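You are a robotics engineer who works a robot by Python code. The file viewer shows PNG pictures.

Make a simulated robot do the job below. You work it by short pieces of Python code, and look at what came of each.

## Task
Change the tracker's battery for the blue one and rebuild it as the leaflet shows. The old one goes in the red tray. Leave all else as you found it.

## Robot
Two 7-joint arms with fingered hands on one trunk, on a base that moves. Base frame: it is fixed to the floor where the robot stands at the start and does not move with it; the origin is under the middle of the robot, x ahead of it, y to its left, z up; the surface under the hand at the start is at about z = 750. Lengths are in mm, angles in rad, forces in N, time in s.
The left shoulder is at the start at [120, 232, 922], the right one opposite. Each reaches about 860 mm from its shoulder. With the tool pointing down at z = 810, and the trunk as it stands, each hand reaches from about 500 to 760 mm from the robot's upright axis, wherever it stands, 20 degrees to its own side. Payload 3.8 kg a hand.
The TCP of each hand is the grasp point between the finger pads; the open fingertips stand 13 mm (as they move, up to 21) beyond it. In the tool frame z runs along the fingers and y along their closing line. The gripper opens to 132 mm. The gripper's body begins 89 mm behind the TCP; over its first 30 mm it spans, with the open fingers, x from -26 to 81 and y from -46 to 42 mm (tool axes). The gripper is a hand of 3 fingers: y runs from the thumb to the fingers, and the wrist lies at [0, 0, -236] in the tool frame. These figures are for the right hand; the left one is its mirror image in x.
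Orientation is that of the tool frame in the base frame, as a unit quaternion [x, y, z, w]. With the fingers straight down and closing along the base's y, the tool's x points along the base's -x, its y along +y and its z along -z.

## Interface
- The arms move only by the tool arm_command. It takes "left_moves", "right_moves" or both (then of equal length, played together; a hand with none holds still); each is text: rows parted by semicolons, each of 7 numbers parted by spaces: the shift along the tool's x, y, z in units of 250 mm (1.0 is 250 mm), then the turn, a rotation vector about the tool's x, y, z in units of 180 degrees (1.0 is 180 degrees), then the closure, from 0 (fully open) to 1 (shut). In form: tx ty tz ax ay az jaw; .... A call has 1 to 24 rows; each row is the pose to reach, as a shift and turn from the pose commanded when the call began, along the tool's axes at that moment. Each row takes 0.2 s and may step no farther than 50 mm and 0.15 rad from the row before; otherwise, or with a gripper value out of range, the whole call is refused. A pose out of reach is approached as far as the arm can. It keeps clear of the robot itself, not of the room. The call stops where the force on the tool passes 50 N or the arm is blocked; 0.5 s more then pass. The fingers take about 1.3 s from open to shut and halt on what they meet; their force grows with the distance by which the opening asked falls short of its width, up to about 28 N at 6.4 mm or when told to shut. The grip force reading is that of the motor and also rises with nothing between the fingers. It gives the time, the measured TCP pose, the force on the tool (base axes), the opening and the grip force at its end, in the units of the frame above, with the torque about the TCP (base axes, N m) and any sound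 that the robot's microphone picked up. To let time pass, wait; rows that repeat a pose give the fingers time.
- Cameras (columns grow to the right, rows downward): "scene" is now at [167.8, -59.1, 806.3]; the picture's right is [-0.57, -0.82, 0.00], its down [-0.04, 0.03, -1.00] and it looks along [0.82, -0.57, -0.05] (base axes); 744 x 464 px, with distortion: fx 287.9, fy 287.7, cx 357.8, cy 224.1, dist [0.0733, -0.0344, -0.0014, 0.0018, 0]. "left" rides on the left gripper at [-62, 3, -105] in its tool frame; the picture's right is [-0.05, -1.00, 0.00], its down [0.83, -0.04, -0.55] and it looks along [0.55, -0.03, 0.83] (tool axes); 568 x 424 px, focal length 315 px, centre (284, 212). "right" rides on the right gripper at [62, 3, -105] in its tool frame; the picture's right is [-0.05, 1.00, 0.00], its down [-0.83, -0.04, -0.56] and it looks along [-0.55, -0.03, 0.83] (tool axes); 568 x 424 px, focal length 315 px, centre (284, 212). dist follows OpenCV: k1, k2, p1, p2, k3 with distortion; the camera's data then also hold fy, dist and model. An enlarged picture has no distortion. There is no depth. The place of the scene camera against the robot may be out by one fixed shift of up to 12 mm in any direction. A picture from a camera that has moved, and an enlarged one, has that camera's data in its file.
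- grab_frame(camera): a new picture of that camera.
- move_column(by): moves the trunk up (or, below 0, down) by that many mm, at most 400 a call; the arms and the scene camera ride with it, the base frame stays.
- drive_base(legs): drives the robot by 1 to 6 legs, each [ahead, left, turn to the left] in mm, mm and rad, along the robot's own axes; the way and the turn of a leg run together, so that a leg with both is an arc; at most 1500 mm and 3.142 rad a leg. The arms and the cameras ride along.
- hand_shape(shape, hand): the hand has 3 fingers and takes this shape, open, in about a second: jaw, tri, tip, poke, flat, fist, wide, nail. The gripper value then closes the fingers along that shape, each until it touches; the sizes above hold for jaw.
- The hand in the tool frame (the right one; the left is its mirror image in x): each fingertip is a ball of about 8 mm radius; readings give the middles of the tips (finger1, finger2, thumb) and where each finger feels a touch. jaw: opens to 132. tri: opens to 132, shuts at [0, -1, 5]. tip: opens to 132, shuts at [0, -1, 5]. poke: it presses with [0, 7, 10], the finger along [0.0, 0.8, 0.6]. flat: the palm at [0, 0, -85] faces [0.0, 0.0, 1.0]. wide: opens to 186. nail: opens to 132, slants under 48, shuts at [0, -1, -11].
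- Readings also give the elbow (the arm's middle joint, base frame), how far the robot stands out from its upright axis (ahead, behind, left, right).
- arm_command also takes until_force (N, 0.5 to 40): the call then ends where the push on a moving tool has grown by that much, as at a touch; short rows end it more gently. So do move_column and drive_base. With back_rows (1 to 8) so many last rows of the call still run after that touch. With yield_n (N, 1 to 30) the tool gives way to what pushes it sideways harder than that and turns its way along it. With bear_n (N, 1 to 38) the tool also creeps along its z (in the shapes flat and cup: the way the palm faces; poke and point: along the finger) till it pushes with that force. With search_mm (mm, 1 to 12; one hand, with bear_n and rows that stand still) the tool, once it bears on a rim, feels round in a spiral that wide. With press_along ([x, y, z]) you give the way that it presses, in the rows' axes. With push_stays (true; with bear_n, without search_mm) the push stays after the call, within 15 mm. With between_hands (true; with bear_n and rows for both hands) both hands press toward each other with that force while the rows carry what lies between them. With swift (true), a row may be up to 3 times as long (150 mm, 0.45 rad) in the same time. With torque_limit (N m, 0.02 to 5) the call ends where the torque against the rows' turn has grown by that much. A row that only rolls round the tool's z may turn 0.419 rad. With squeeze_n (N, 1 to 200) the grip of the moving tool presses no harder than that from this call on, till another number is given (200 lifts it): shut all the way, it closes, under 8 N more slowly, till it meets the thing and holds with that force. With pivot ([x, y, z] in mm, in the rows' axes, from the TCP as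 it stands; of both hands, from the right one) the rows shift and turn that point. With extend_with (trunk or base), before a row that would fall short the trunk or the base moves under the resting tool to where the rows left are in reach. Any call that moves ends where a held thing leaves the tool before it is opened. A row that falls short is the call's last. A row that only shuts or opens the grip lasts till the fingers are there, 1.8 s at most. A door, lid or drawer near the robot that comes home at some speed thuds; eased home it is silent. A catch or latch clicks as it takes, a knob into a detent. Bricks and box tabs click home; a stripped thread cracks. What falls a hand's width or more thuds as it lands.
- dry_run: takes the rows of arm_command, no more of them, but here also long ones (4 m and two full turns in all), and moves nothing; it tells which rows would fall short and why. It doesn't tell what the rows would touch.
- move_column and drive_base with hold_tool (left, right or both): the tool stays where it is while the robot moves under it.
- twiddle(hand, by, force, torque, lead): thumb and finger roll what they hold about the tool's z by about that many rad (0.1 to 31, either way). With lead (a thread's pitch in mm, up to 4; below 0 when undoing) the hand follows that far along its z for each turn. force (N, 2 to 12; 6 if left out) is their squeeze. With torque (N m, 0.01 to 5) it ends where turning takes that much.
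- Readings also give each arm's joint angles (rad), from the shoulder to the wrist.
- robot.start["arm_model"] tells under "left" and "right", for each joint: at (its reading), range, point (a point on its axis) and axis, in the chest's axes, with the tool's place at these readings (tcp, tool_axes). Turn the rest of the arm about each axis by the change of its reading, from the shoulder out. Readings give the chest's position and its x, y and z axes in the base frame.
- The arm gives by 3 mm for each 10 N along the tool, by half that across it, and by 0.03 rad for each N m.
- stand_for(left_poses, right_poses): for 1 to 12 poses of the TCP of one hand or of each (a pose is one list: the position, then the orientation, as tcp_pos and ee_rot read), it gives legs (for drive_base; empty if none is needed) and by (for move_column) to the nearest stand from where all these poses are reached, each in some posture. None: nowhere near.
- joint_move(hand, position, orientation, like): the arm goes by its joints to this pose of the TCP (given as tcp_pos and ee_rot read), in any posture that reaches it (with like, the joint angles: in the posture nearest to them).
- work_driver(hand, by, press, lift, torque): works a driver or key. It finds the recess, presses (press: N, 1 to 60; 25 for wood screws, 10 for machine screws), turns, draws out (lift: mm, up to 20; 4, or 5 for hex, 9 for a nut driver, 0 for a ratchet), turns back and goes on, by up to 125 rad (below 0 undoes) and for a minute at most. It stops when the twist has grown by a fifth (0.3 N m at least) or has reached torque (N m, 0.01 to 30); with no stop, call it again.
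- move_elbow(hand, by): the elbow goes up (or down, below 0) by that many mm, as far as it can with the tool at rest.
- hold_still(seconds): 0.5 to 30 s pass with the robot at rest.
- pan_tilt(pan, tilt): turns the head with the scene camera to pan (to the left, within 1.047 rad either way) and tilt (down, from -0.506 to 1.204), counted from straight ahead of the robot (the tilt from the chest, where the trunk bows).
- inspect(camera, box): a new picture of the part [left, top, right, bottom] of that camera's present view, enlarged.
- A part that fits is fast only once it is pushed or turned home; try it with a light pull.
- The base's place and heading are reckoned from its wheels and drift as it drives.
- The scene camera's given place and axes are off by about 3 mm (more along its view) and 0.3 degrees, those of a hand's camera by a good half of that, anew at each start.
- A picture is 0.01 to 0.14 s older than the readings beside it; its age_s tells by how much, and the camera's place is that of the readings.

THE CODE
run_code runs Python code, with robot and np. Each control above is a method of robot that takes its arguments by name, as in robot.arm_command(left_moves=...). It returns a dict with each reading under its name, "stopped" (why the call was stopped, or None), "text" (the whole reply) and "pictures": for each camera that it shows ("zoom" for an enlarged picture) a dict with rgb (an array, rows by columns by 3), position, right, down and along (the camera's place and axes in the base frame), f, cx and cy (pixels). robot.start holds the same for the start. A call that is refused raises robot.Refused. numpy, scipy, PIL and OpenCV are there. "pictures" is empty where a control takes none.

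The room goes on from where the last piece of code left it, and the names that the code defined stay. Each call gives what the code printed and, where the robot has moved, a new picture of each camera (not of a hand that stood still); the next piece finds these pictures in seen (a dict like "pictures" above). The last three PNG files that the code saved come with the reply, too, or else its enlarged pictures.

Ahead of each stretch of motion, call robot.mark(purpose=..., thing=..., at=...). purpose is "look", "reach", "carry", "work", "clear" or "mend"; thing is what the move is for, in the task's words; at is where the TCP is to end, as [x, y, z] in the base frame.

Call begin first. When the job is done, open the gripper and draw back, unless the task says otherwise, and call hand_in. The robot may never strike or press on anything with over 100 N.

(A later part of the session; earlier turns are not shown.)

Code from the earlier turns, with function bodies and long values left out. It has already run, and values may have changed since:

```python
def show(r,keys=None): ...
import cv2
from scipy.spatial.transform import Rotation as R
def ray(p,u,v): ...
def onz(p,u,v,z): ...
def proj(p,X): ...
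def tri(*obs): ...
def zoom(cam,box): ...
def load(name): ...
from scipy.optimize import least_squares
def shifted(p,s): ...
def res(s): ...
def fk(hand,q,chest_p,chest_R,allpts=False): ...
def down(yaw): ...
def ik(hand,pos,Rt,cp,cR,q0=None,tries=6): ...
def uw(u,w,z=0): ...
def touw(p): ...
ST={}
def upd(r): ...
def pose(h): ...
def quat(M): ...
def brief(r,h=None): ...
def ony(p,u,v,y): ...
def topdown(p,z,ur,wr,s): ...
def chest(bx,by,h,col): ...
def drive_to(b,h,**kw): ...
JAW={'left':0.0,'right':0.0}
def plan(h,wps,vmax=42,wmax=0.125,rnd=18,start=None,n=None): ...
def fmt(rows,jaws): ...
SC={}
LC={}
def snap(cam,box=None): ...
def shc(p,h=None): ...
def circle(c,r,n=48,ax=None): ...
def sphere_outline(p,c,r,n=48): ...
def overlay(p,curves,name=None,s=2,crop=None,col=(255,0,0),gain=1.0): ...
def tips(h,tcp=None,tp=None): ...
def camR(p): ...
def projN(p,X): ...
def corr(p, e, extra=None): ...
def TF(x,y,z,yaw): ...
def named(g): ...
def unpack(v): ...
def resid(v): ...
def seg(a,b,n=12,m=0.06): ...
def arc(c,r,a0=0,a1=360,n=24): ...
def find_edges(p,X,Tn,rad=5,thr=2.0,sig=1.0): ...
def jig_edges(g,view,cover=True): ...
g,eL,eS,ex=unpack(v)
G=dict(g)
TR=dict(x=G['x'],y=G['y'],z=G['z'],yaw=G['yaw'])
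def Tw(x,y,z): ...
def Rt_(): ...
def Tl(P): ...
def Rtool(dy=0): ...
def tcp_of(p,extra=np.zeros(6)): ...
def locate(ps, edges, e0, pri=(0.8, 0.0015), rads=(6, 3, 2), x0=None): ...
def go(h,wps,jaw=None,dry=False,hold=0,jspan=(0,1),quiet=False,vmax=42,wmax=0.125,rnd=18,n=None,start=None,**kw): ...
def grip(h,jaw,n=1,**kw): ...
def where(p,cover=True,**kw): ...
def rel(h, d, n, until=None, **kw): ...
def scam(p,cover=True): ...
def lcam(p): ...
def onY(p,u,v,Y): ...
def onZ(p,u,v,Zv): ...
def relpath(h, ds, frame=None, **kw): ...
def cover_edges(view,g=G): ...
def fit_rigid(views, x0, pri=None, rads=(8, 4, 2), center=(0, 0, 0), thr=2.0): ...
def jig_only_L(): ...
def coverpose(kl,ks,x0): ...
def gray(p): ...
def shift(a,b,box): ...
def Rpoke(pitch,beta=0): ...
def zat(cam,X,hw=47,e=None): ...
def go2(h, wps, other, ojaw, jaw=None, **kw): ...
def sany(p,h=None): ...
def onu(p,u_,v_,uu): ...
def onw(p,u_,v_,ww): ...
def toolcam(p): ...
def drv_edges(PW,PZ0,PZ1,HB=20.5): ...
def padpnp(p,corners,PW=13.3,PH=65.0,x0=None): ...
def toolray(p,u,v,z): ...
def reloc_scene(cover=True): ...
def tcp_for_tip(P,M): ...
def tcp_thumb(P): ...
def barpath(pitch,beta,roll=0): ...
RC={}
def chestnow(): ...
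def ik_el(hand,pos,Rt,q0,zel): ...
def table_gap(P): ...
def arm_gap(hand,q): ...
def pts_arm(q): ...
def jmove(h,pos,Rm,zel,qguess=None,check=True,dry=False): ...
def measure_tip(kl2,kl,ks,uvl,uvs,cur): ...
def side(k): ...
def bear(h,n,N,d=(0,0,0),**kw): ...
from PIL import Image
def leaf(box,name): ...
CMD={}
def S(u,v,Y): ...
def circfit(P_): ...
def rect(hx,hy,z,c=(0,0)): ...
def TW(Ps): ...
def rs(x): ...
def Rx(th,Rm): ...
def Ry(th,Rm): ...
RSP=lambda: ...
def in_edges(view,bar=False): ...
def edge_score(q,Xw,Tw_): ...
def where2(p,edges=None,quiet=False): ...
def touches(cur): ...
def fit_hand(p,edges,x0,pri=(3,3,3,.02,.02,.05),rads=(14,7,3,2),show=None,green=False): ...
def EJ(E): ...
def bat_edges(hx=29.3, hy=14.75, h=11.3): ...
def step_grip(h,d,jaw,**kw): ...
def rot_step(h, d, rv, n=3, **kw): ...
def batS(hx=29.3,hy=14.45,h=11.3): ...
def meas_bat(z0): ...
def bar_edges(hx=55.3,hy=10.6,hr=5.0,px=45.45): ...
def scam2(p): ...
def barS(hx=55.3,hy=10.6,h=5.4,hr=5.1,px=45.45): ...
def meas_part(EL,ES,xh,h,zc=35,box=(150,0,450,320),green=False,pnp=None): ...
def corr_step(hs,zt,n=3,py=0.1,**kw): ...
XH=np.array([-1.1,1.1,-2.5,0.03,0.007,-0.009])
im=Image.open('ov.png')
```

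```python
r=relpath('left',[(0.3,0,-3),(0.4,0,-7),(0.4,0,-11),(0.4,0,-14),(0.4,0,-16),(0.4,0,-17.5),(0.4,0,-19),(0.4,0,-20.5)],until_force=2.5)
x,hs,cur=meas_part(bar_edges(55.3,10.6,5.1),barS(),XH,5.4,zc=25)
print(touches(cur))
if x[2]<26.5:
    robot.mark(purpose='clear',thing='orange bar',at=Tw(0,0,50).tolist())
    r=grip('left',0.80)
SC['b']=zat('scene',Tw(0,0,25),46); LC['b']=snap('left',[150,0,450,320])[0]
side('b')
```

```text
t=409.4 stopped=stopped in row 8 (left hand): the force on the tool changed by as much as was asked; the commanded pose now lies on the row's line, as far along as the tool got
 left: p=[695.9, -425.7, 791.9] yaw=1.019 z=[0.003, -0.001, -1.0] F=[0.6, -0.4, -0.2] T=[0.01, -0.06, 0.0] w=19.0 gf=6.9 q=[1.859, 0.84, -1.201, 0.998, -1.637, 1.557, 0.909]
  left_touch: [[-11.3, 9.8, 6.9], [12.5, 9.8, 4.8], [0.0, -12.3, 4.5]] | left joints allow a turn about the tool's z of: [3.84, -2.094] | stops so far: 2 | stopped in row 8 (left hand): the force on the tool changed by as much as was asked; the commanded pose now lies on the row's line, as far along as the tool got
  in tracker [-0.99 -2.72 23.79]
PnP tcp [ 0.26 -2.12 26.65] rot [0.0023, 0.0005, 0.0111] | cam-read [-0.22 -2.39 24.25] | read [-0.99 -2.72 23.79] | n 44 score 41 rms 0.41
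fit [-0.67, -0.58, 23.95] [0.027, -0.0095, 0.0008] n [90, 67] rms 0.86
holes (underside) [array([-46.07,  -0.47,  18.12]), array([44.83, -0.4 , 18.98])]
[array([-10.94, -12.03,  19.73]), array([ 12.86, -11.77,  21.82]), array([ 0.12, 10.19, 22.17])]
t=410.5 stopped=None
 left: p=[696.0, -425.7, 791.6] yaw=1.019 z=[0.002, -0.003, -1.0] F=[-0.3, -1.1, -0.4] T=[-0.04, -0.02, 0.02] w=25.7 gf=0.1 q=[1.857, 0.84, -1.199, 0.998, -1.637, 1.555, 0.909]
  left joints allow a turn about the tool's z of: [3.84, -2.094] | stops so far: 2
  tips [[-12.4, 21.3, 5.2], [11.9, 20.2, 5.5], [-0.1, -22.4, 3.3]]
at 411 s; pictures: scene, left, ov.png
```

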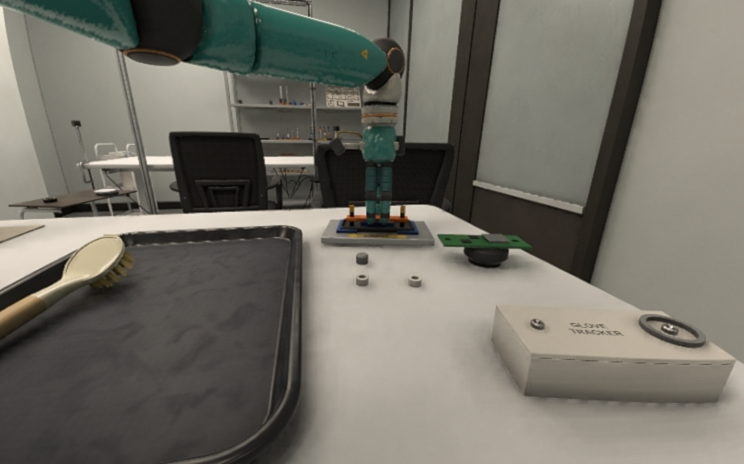

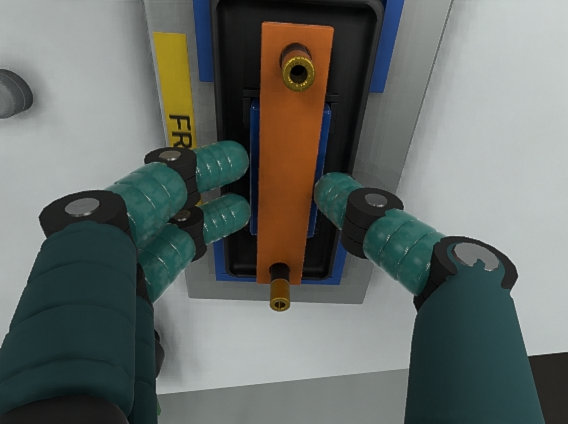

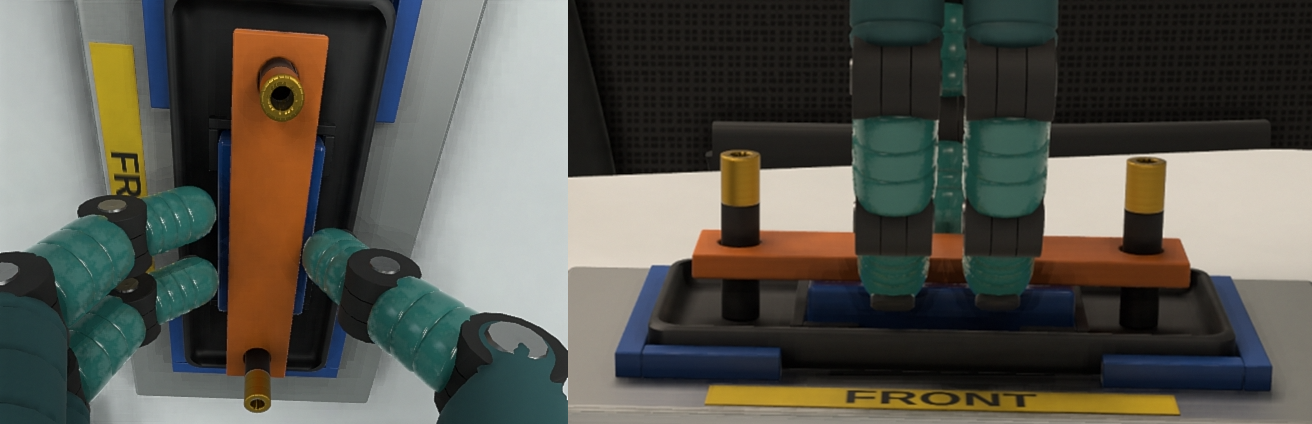

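```python
CMD['left']=None
robot.mark(purpose='reach',thing='right spacer',at=Tw(47,-181,-2.5).tolist())
p0,M0=pose('left')
wps=[(p0+[0,0,26],M0),(Tw(6,-30,60),Rtool(0)),(Tw(44,-160,45),Rtool(0)),(Tw(47,-181.3,26),Rtool(0)),(Tw(47,-181.3,9),Rtool(0))]
r=go('left',wps,jaw=0.79,vmax=35,hold=1)
def sp_edges(ro=7.9,ri=5.1,h=9.7):
    return EJ([arc((0,0,-0.15),ro,-85,85,n=16),arc((0,0,0),ri,n=24),arc((0,0,-h+0.15),ro,110,250,n=12)])
LC['a']=snap('left',[224,120,344,230])[0]
xs=fit_hand(LC['a'],sp_edges(),[0,-3,-15,0,0,0],pri=(4,4,2,.002,.002,.001),rads=(25,12,6,3),show='ov.png')
```

```text
t=412.9 stopped=None
 left: p=[519.0, -371.9, 778.4] yaw=1.011 z=[-0.0, 0.009, -1.0] F=[0.2, 0.6, -0.4] T=[-0.01, -0.02, -0.02] w=27.0 gf=0.0 q=[1.773, 0.92, -1.199, 1.751, -1.669, 1.569, 1.555]
  left joints allow a turn about the tool's z of: [4.538, -1.396] | stops so far: 2
  err [-0.07 -0.31  1.29] [0.0089, 0.0004, -0.0008] in tracker [  47.3  -181.2    10.29] tips [[-12.4, 21.3, 5.2], [12.7, 21.5, 5.0], [0.5, -22.6, 3.7]] chest z 1051.0
in hand [-0.26, -3.21, -19.5] [0.0001, 0.0002, -0.0] n 50 of 52 rms 1.13
at 413 s; pictures: scene, left, ov.png
```

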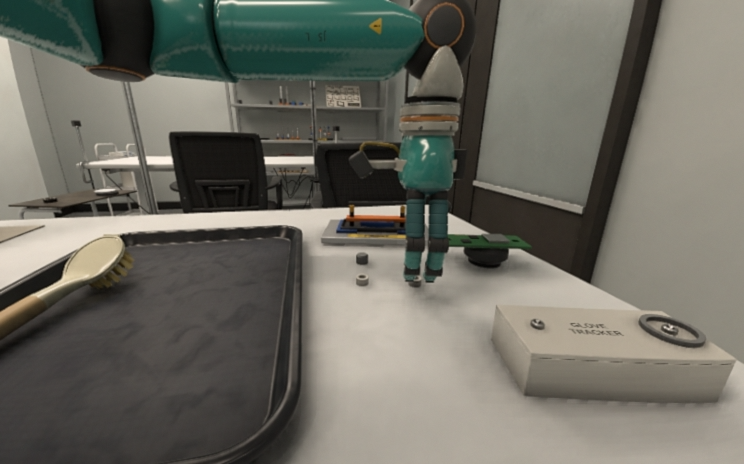

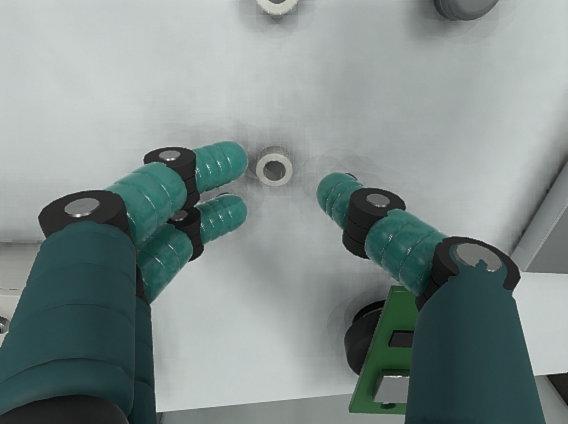

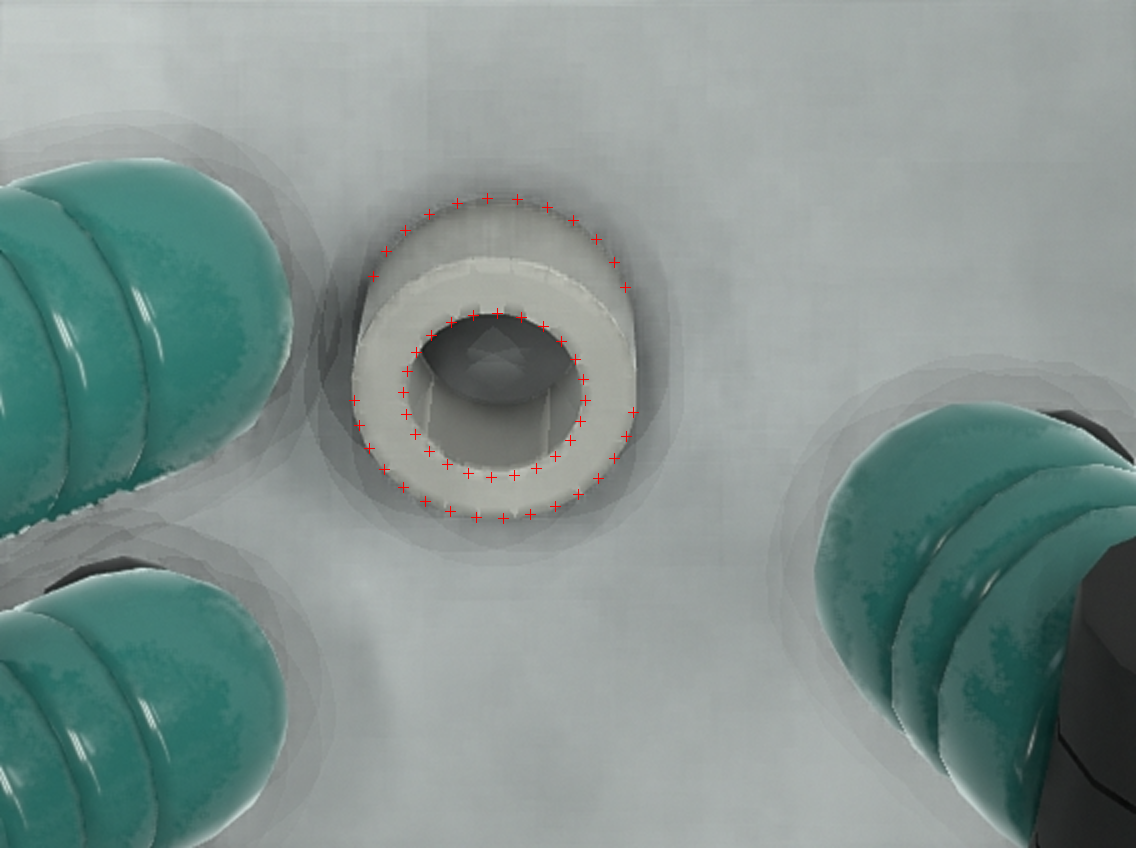

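```python
JAW['left']=0.84
r=relpath('left',[(-0.3,-0.2,-4),(-0.6,-0.3,-8),(-0.6,-0.3,-10.5),(-0.6,-0.3,-12),(-0.6,-0.3,-13.2),(-0.6,-0.3,-14.2)],until_force=1.8)
r=grip('left',1.0,squeeze_n=4)
LC['b']=snap('left',[224,140,344,230])[0]; SC['b']=zat('scene',Tw(46,-185,-8),36); side('b')
xs=fit_hand(LC['b'],sp_edges(),[0,-3,-4,0,0,0],pri=(2,2,1,.05,.05,.001),rads=(12,6,3))
```

```text
t=414.7 stopped=stopped in row 6 (left hand): the force on the tool changed by as much as was asked; the commanded pose now lies on the row's line, as far along as the tool got
 left: p=[519.7, -371.4, 764.6] yaw=1.011 z=[-0.0, 0.009, -1.0] F=[0.0, -0.9, 0.3] T=[-0.01, 0.01, 0.01] w=19.0 gf=0.0 q=[1.754, 0.913, -1.208, 1.745, -1.688, 1.55, 1.552]
  left_touch: [-, [16.0, 17.3, 14.9], -] | left joints allow a turn about the tool's z of: [4.538, -1.396] | stops so far: 2 | stopped in row 6 (left hand): the force on the tool changed by as much as was asked; the commanded pose now lies on the row's line, as far along as the tool got
  in tracker [  46.51 -180.87   -3.51]
t=415.4 stopped=None
 left: p=[519.6, -371.4, 764.9] yaw=1.011 z=[-0.0, 0.009, -1.0] F=[-0.2, 0.7, 1.7] T=[0.01, 0.05, -0.01] w=4.1 gf=1.2 q=[1.754, 0.913, -1.208, 1.745, -1.688, 1.552, 1.552]
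  left_touch: [[-7.9, 7.8, 12.0], [9.3, 8.3, 8.1], [-0.1, -7.0, 7.5]] | left joints allow a turn about the tool's z of: [4.538, -1.396] | stops so far: 2
  tips [[-12.7, 10.0, 6.2], [11.7, 12.5, 6.3], [-0.5, -12.8, 4.9]]
in hand [1.28, -2.52, -5.11] [-0.0195, 0.0214, 0.0] n 29 of 52 rms 1.02
at 415 s; pictures: scene, left, ov.png
```

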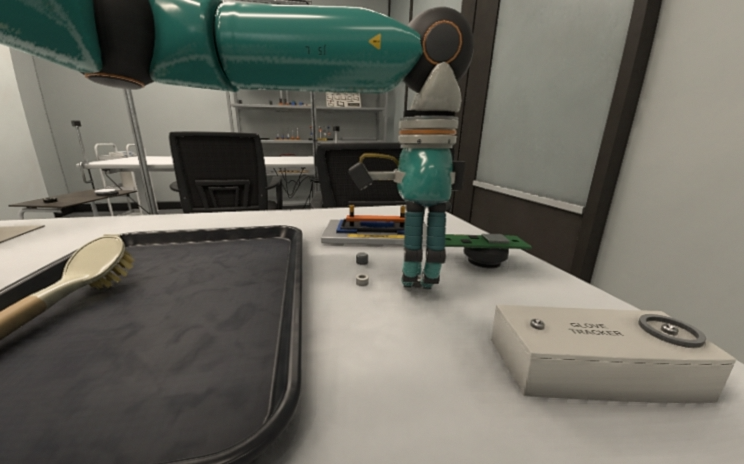

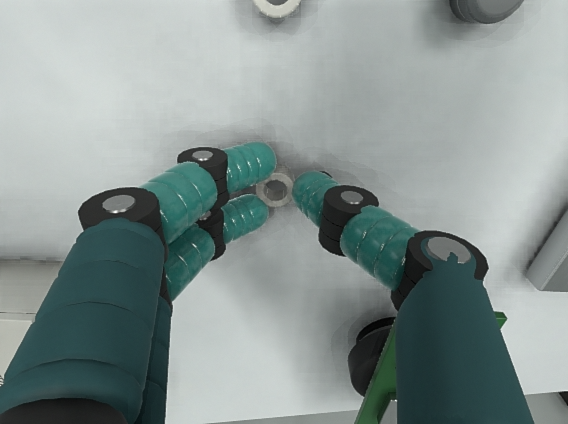

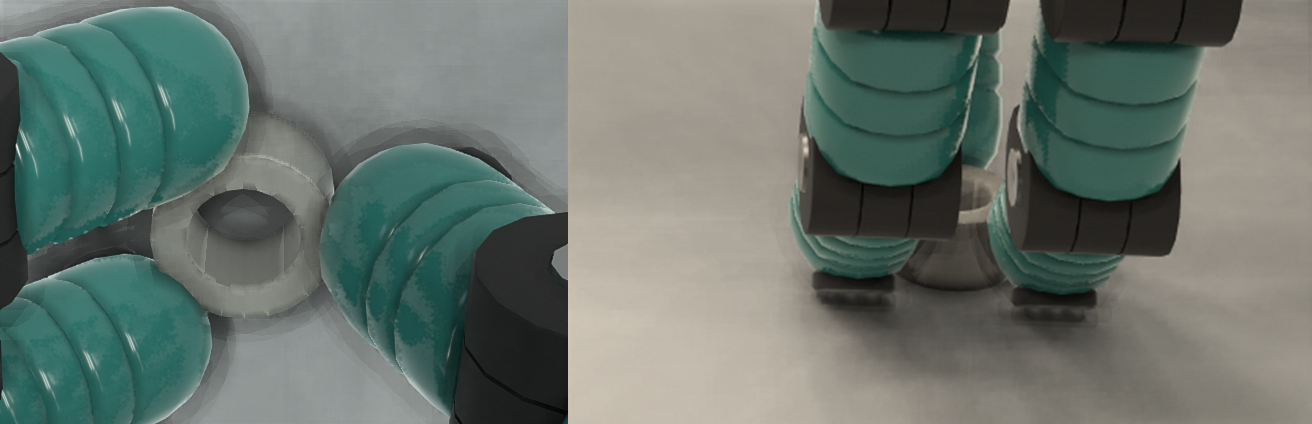

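```python
r=relpath('left',[(0.6,0,0.6),(0.8,0,0.8),(0.8,0,0.8)],squeeze_n=4.5)
print(r['left_fingertips'])
LC['b']=snap('left',[224,140,344,230])[0]; SC['b']=zat('scene',Tw(46,-185,-8),36); side('b')
xs=fit_hand(LC['b'],sp_edges(),[0.5,-3,-4.5,0,0,0],pri=(2,2,1,.05,.05,.001),rads=(12,6,3))
```

```text
t=416.2 stopped=None
 left: p=[519.6, -372.2, 765.3] yaw=1.011 z=[-0.0, 0.009, -1.0] F=[-0.7, -0.7, -0.3] T=[0.03, 0.02, 0.01] w=4.2 gf=4.5 q=[1.758, 0.911, -1.208, 1.744, -1.686, 1.552, 1.553]
  left_touch: [[-7.0, 4.9, 6.1], [7.9, 7.2, 5.6], [-0.1, -5.0, 7.0]] | left joints allow a turn about the tool's z of: [4.538, -1.396] | stops so far: 2
  in tracker [  47.24 -180.53   -2.81]
[[-11.7, 8.0, 5.3], [12.2, 12.2, 5.9], [0.1, -12.0, 4.1]]
in hand [1.03, -2.67, -4.43] [-0.0492, 0.0007, 0.0] n 26 of 52 rms 0.94
at 416 s; pictures: scene, ov.png
```

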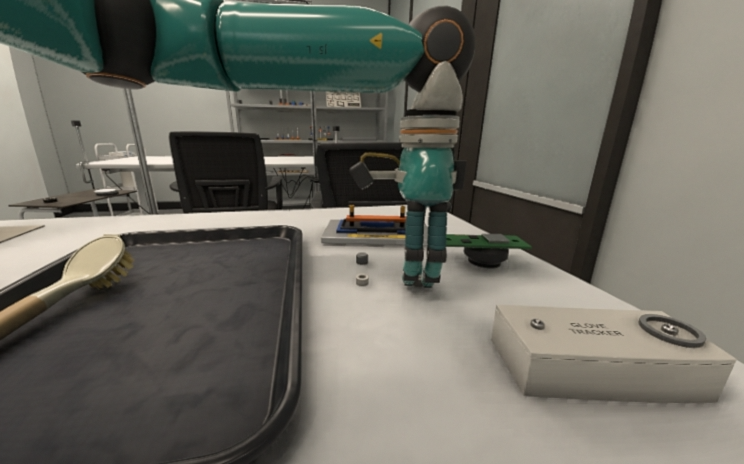

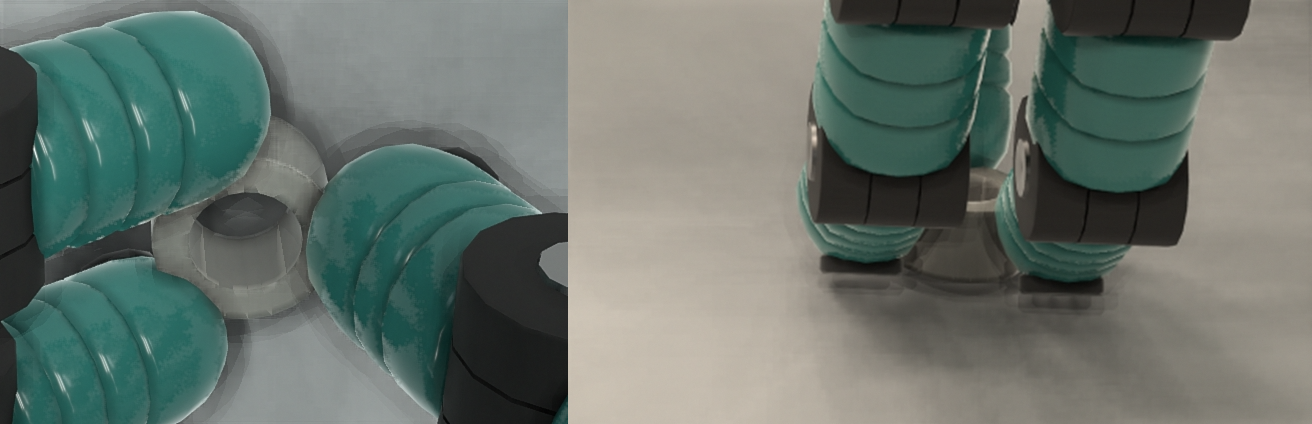

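```python
robot.mark(purpose='carry',thing='right spacer',at=Tw(44.4,2.7,35).tolist())
p0,M0=pose('left')
wps=[(p0+[0,0,30],Rtool(0)),(Tw(45,-110,62),Rtool(0)),(Tw(44.4,-8,70),Rtool(0)),(Tw(44.2,2.7,58),Rtool(0))]
r=go('left',wps,vmax=30,hold=1)
LC['b']=snap('left',[224,125,344,225])[0]; SC['b']=zat('scene',Tw(45,0,45),22); side('b')
LC['a']=snap('left',[150,0,450,320])[0]; cur=where2(LC['a'],edges=jig_edges(G,'L',False))
```

```text
t=418.7 stopped=None
 left: p=[675.9, -467.4, 825.8] yaw=1.011 z=[-0.001, -0.003, -1.0] F=[0.2, 0.6, -0.9] T=[-0.01, -0.01, 0.02] w=3.9 gf=4.6 q=[1.955, 0.702, -1.185, 0.806, -1.651, 1.616, 0.864]
  left_touch: [[-5.7, 5.3, 6.9], [7.5, 7.2, 5.7], [0.4, -5.5, 6.7]] | left joints allow a turn about the tool's z of: [3.84, -2.094] | stops so far: 2
  err [-0.61 -0.52 -0.31] [-0.0027, 0.0008, -0.0008] in tracker [44.97  2.46 57.69] tips [[-11.7, 8.0, 5.3], [11.5, 10.8, 4.5], [0.1, -12.0, 4.1]] chest z 1051.0
PnP tcp [43.75  2.27 60.48] rot [0.0024, -0.001, 0.0014] | cam-read [42.76  1.78 58.05] | read [44.97  2.46 57.69] | n 43 score 42 rms 0.3
at 419 s; pictures: scene, left, ov.png
```

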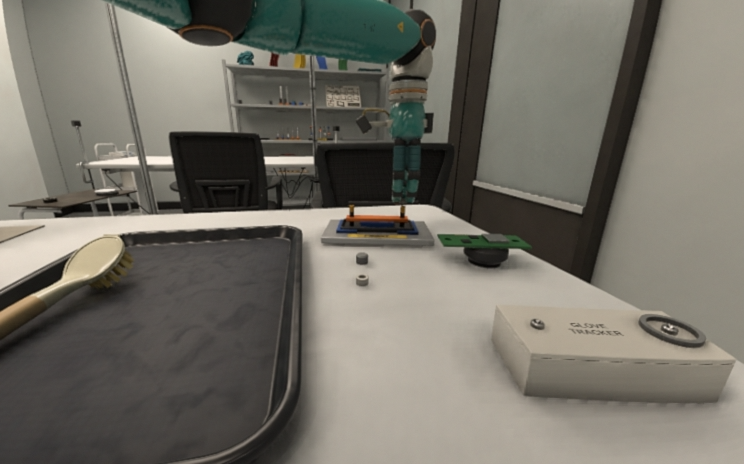

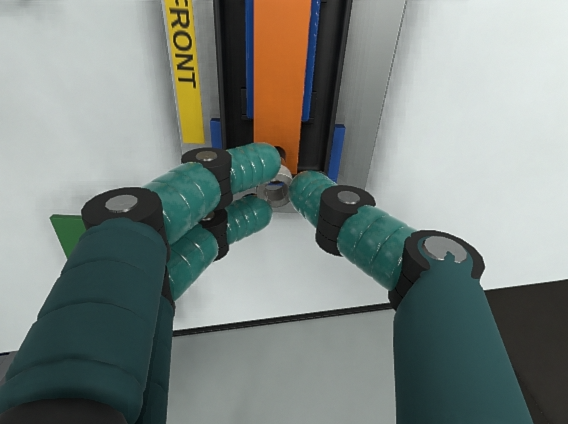

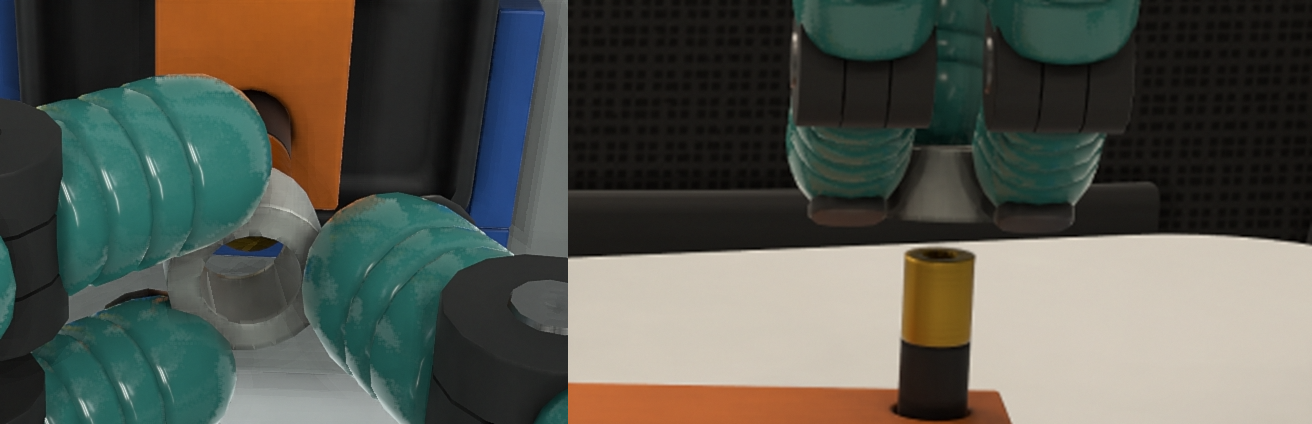

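```python
def meas_sp(sx,x0,show=True):
    LC['a']=snap('left',[150,0,450,320])[0]; cur=where2(LC['a'],edges=jig_edges(G,'L',False))
    p=snap('left',[234,135,324,225])[0]; p['x']=LC['a']['x']; LC['b']=p; ql=lcam(p)
    s0=zat('scene',Tw(0,0,30),46); x_,n_,rms=locate([s0],in_edges('S'),eS,pri=(1.0,0.001),rads=(8,4,2))
    SC['b']=zat('scene',Tw(sx*45,0,45),16); qs=corr(SC['b'],eS,x_)
    return cur,ql,qs
cur,ql,qs=meas_sp(1,None)
Image.fromarray(np.clip(np.hstack([cv2.resize(LC['b']['rgb'],None,fx=1.5,fy=1.5,interpolation=cv2.INTER_CUBIC),cv2.resize(SC['b']['rgb'][:424,150:600],None,fx=1.5,fy=1.5,interpolation=cv2.INTER_CUBIC)])*1.4,0,255).astype('u1')).save('ov.png')
```

```text
PnP tcp [43.75  2.27 60.48] rot [0.0024, -0.001, 0.0014] | cam-read [42.76  1.78 58.05] | read [44.97  2.46 57.69] | n 43 score 42 rms 0.3
at 419 s; pictures: ov.png
```

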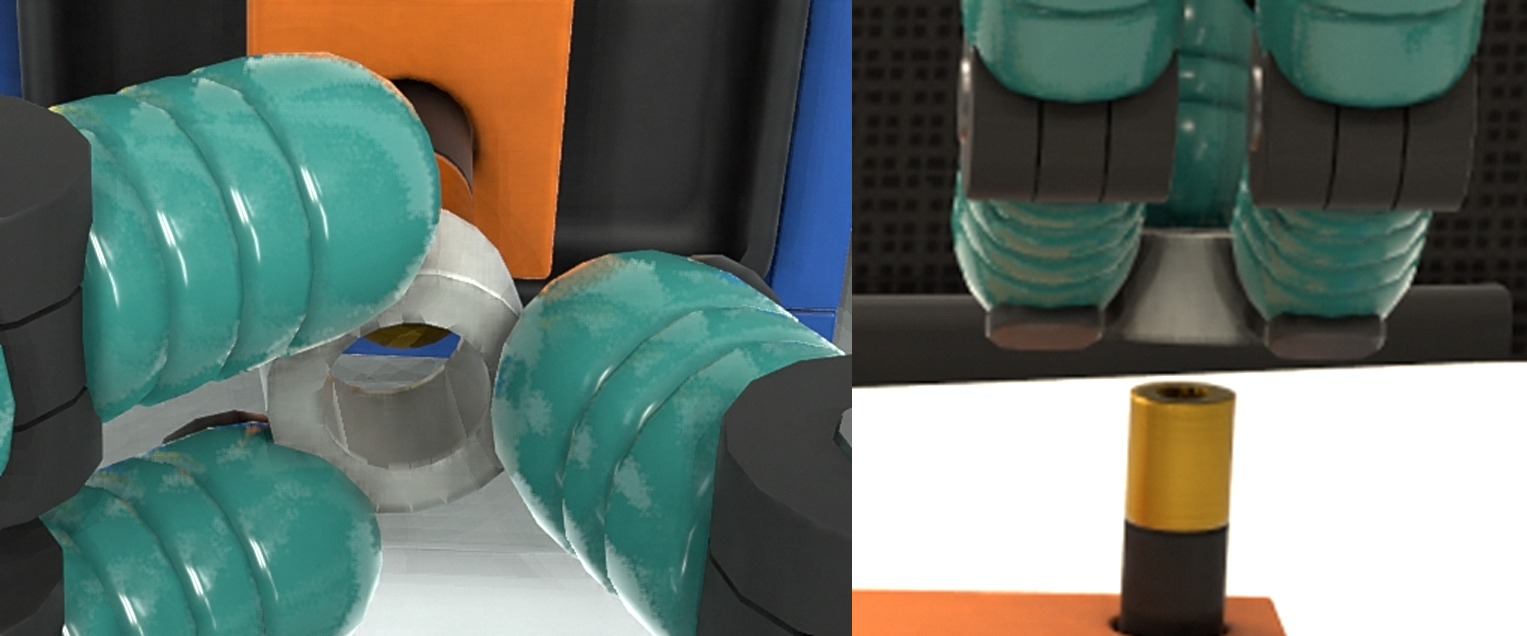

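```python
def fit_sp_pts(groups,x0,pri=(3,3,3,.3,.3)):
    # groups: (camera, pixels, radius, z in the spacer's frame)
    t=np.linspace(0,2*np.pi,720)
    def W(x,X): return TW(X@R.from_rotvec([x[3],x[4],0]).as_matrix().T+x[:3])
    def rs(x):
        out=[]
        for q,px,r_,z in groups:
            C=np.stack([r_*np.cos(t),r_*np.sin(t),z+0*t],1)@R.from_rotvec([x[3],x[4],0]).as_matrix().T+x[:3]
            uv=projN(q,C@Rt_().T+[TR['x'],TR['y'],TR['z']]); 
            for p_ in px:
                d=uv-p_; i=np.argmin((d**2).sum(1)); tg=uv[(i+1)%720]-uv[i-1]; tg/=np.linalg.norm(tg)+1e-9; out.append(d[i][0]*tg[1]-d[i][1]*tg[0])
        return np.r_[np.array(out)/1.5,(x-x0)/np.array(pri)]
    f=least_squares(rs,x0,x_scale=[1,1,1,.1,.1],diff_step=1e-3); x=f.x
    bot=x[:3]+R.from_rotvec([x[3],x[4],0]).as_matrix()@[0,0,-9.7]
    print('top',x[:3].round(2),'tilt',x[3:].round(3),'bottom',bot.round(2),'rms px',round(float(np.sqrt(np.mean(f.fun[:-5]**2))*1.5),2)); return x,bot
A=lambda L:np.array(L,float)/1.5
Sx=lambda L:(np.array(L,float)-[852,0])/1.5+[150,0]
gs=[(ql,A([(326,397),(335,428),(360,458),(400,469),(440,460),(475,432),(489,395),(482,360),(455,332),(420,323),(380,326),(345,352)]),5.1,0),
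    (ql,A([(335,378),(360,390),(395,391),(430,378),(455,355)]),5.1,-9.7),
    (ql,A([(268,395),(272,430),(385,511),(430,508),(470,490),(500,466),(435,271),(480,286),(515,312)]),7.85,0),
    (ql,A([(445,212),(475,228),(500,258)]),7.85,-9.7),
    (qs,Sx([(1185,236),(1185,228)]),7.85,0),(qs,Sx([(1185,343),(1140,340),(1230,342)]),7.85,-9.7)]
xsp,bot=fit_sp_pts(gs,np.array([45.,0.2,56.,-0.15,0.01]))
def sp_overlay(x,ql,qs,sx):
    Rm=R.from_rotvec([x[3],x[4],0]).as_matrix(); cs=[TW(circle((0,0,z),r_)@Rm.T+x[:3]) for z in (0,-9.7) for r_ in (5.1,7.85)]+[TW(circle((sx*45.45,0,41.4),4.4))]
    a=overlay(ql,cs,None,s=1.4,gain=1.3); b=overlay(qs,cs,None,s=1.4,gain=1.5); Image.fromarray(np.hstack([a,b[:a.shape[0],200:850]])).save('ov.png')
sp_overlay(xsp,ql,qs,1)
```

```text
top [44.9   0.16 55.38] tilt [-0.16 -0.  ] bottom [44.93 -1.41 45.81] rms px 3.13
at 419 s; pictures: ov.png
```

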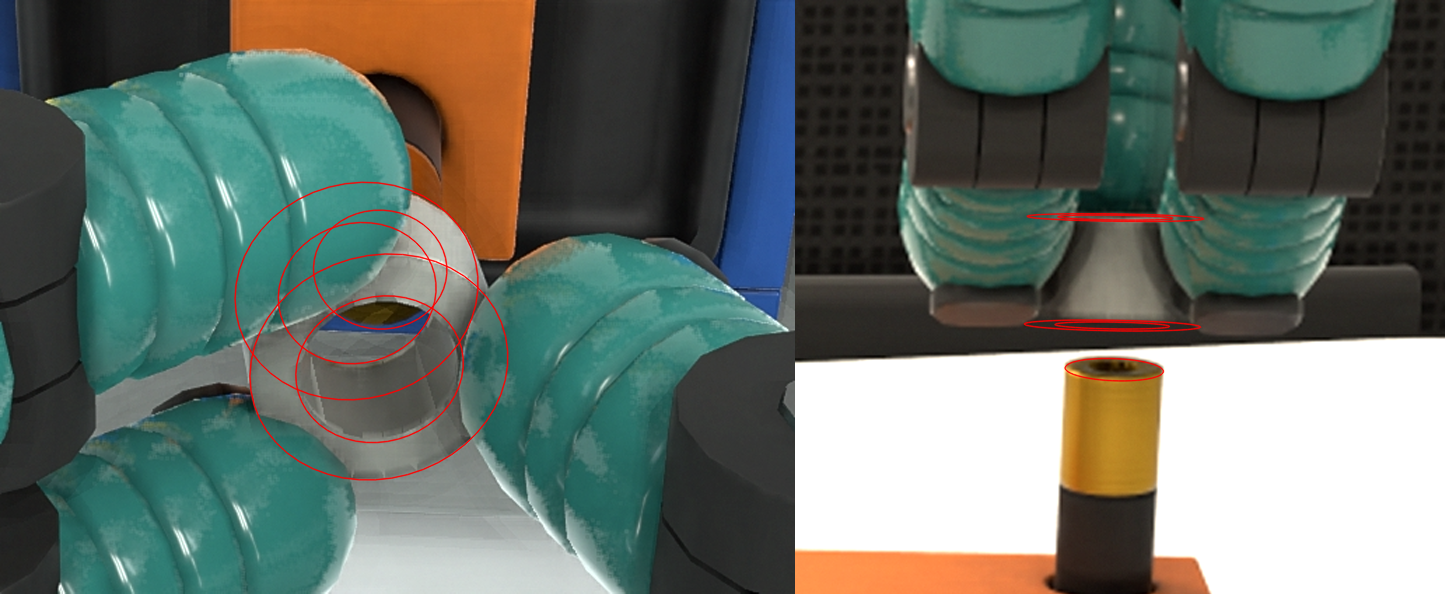

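```python
def align_sp(xsp,bot,cur,sx,zt,n=4,rot=True):
    rv=np.array([-xsp[3],-xsp[4],0])*(0.95 if rot else 0); t=Tl(cur[0]); v=R.from_rotvec(rv).as_matrix()@(t-bot)
    d=np.array([sx*45.45,0.1,zt])+v-t; print('d',d,'rv',rv)
    return rot_step('left',d,rv,n=n)
r=align_sp(xsp,bot,cur,1,43.3)
cur,ql,qs=meas_sp(1,None)
def sp_fit_auto(ql,qs,x0):
    EL=EJ([arc((0,0,0),4.9,n=28),arc((0,0,-9.7),4.9,-65,65,n=8),arc((0,0,-0.1),7.85,-20,50,n=8),arc((0,0,-0.1),7.85,-115,-70,n=5),arc((0,0,-9.6),7.85,110,165,n=6)])
    ES=EJ([arc((0,0,-9.7),7.85,245,295,n=6),arc((0,0,0),7.85,250,290,n=6)])
    x,W=fit_rigid([(ql,EL),(qs,ES)],np.r_[x0[:3],x0[3],x0[4],0],pri=[1.5,1.5,1.5,.06,.04,.001],rads=(12,7,4,3),thr=1.2)
    bot=Tl(W(np.array([0,0,-9.7]))[0]); print('bottom',bot); return x[:5],bot
t=Tl(cur[0]); xsp,bot=sp_fit_auto(ql,qs,np.array([t[0]+1.18,t[1]-1.4,t[2]-5.35,-0.01,0]))
sp_overlay(xsp,ql,qs,1)
```

```text
d [ 0.57 -0.79 -2.11] rv [0.15 0.   0.  ]
t=419.9 stopped=None
 left: p=[674.4, -465.1, 824.2] yaw=1.012 z=[0.131, -0.08, -0.988] F=[-0.3, 0.1, 0.1] T=[0.03, 0.05, -0.01] w=3.9 gf=4.2 q=[1.922, 0.799, -1.21, 1.084, -1.749, 1.527, 1.042]
  left_touch: [[-5.4, 4.9, 6.1], [6.5, 5.7, 5.8], [-0.6, -5.5, 7.2]] | left joints allow a turn about the tool's z of: [4.014, -1.92] | stops so far: 2
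  in tracker [43.81 -0.03 56.09] F [ 0.1 -0.3  0.1]
PnP tcp [44.5   1.87 58.16] rot [0.1553, 0.0043, 0.0025] | cam-read [44.05  1.45 55.81] | read [43.81 -0.03 56.09] | n 44 score 42 rms 0.37
fit [45.32, 0.59, 53.56] [-0.0275, -0.0098, 0.0] n [42, 11] rms 0.98
bottom [45.42  0.32 43.86]
at 420 s; pictures: scene, left, ov.png
```

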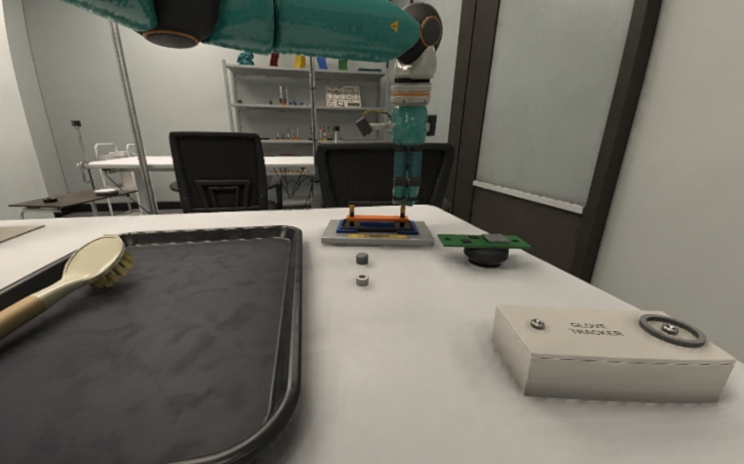

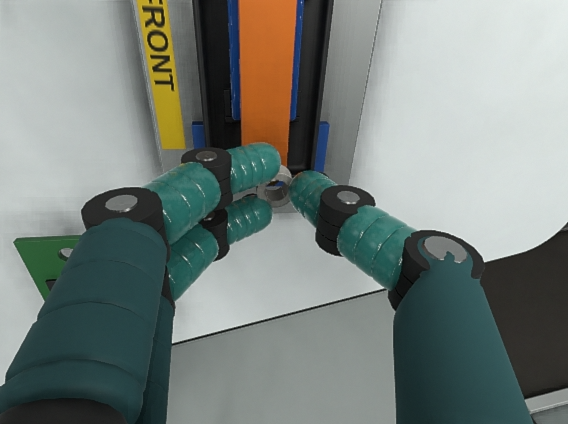

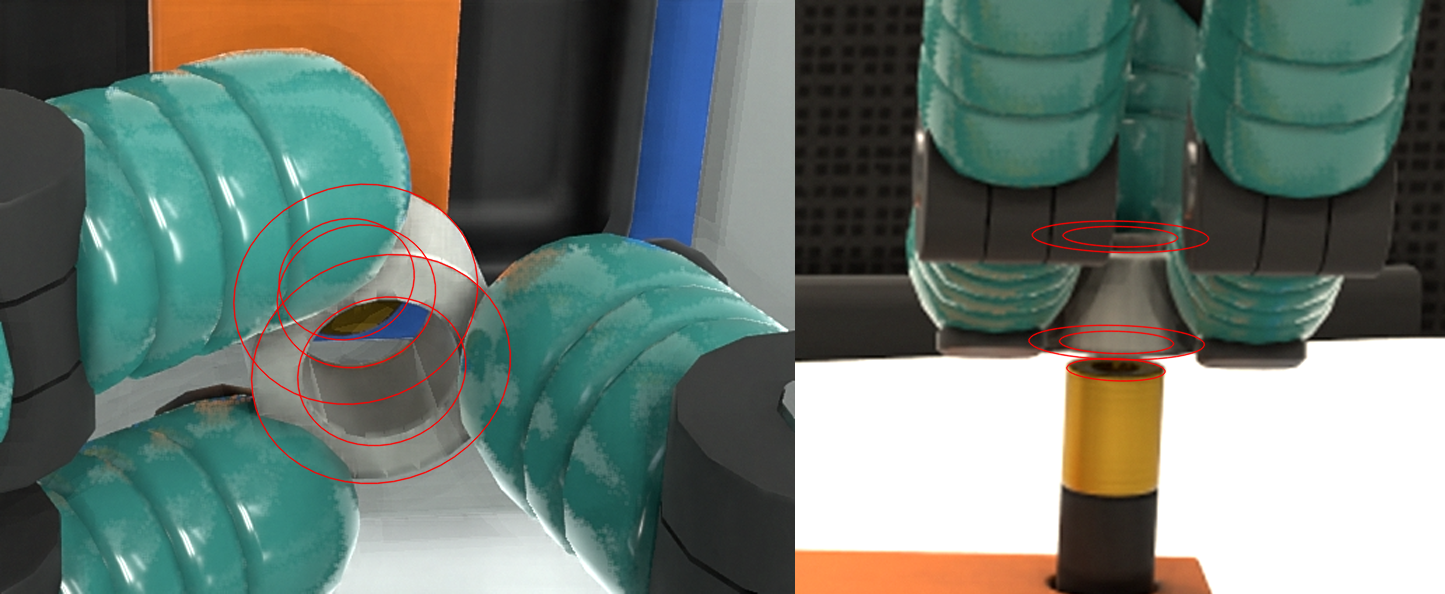

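```python
r=relpath('left',[(0,-0.2,-1.2),(0,-0.2,-2.6),(0,-0.2,-4),(0,-0.2,-6),(0,-0.2,-8)],until_force=2.0)
cur,ql,qs=meas_sp(1,None)
t=Tl(cur[0]); xsp,bot=sp_fit_auto(ql,qs,np.array([t[0]+0.85,t[1]-1.3,t[2]-4.7,-0.02,0]))
sp_overlay(xsp,ql,qs,1)
```

```text
t=421.6 stopped=stopped in row 5 (left hand): the force on the tool changed by as much as was asked; the commanded pose now lies on the row's line, as far along as the tool got
 left: p=[674.3, -466.6, 820.8] yaw=1.011 z=[0.13, -0.078, -0.988] F=[-0.2, 1.3, 0.8] T=[0.01, 0.01, -0.01] w=2.1 gf=4.4 q=[1.916, 0.798, -1.211, 1.086, -1.751, 1.522, 1.044]
  left_touch: [[-6.8, 4.0, 12.9], [7.2, 5.9, 10.1], [-1.3, -5.6, 11.3]] | left joints allow a turn about the tool's z of: [4.014, -1.92] | stops so far: 2 | stopped in row 5 (left hand): the force on the tool changed by as much as was asked; the commanded pose now lies on the row's line, as far along as the tool got
  in tracker [45.14  0.68 52.69]
PnP tcp [44.67  1.02 54.34] rot [0.1542, 0.0043, 0.0015] | cam-read [43.6   0.51 52.69] | read [45.14  0.68 52.69] | n 42 score 41 rms 0.19
fit [44.12, -1.01, 50.51] [0.0168, -0.0195, 0.0] n [14, 10] rms 1.03
bottom [44.31 -0.84 40.81]
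at 422 s; pictures: scene, left, ov.png
```

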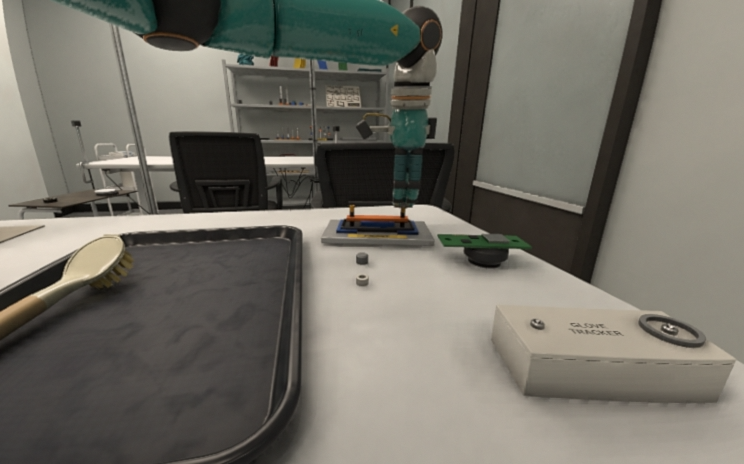

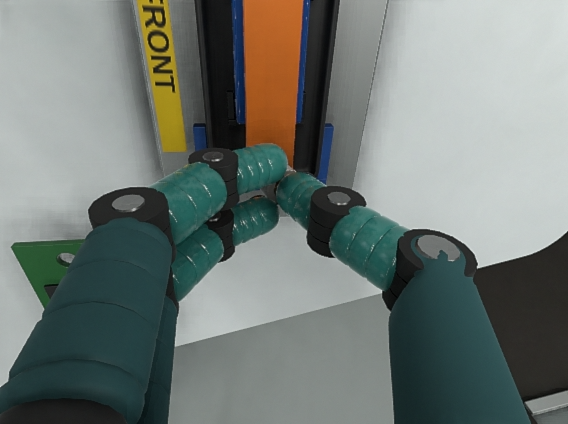

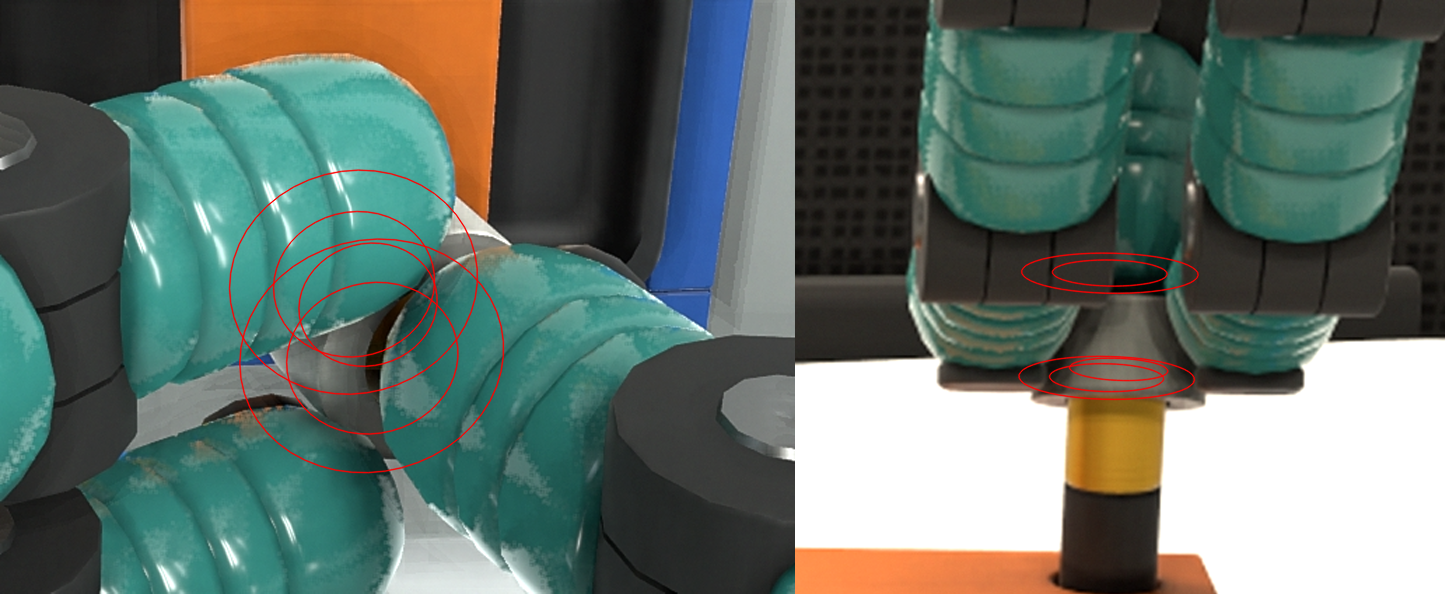

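```python
RC['a']=zat('right',Tw(45,0,43),14); SC['c']=zat('scene',Tw(45,0,43),12)
Image.fromarray(np.clip(np.hstack([cv2.resize(np.ascontiguousarray(np.rot90(RC['a']['rgb'],-1)[52:516]),None,fx=1.4,fy=1.4,interpolation=cv2.INTER_CUBIC),cv2.resize(SC['c']['rgb'][:464,80:660],None,fx=1.4,fy=1.4,interpolation=cv2.INTER_CUBIC)])*1.3,0,255).astype('u1')).save('ov.png') if SC['c']['rgb'].shape[0]>=464 else Image.fromarray(np.clip(np.hstack([np.rot90(RC['a']['rgb'],-1)[52:52+SC['c']['rgb'].shape[0]],SC['c']['rgb']])*1.3,0,255).astype('u1')).save('ov.png')
print(ST['left_fingertips'],[Tl(t) for t in tips('left',cur)],touches(cur))
```

```text
[[-11.7, 6.6, 5.0], [12.2, 8.7, 4.1], [-0.3, -7.3, 2.8]] [array([32.95, -4.76, 48.44]), array([56.86, -6.93, 48.91]), array([44.35,  8.66, 52.7 ])] [array([37.82, -0.97, 41.01]), array([51.83, -3.25, 43.43]), array([43.31,  8.28, 44.04])]
at 422 s; pictures: ov.png
```

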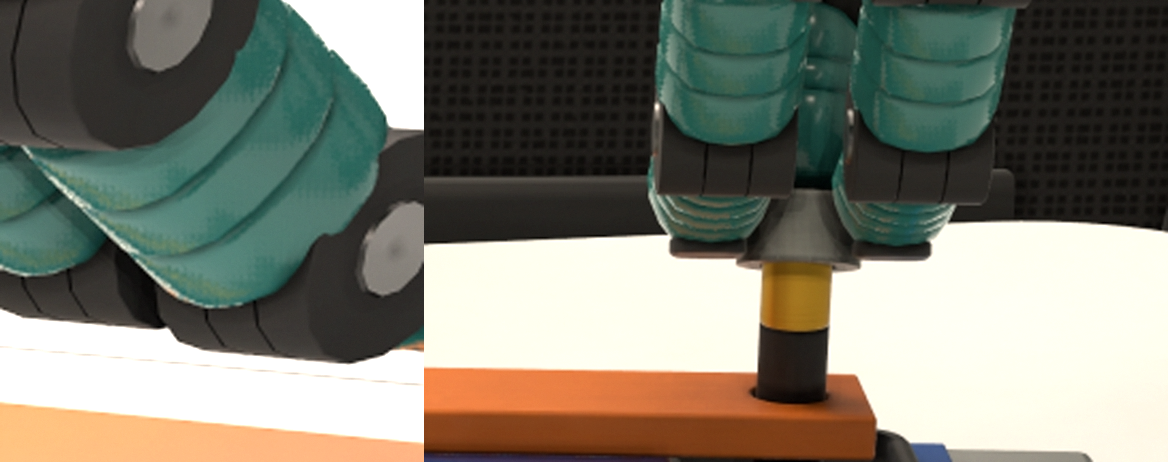

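```python
RC['a']=zat('right',Tw(45,20,40),30)
Image.fromarray(np.clip(cv2.resize(np.ascontiguousarray(np.rot90(RC['a']['rgb'],-1)),None,fx=2,fy=2,interpolation=cv2.INTER_CUBIC)*1.2,0,255).astype('u1')).save('ov.png')
```

```text
at 422 s; pictures: ov.png
```

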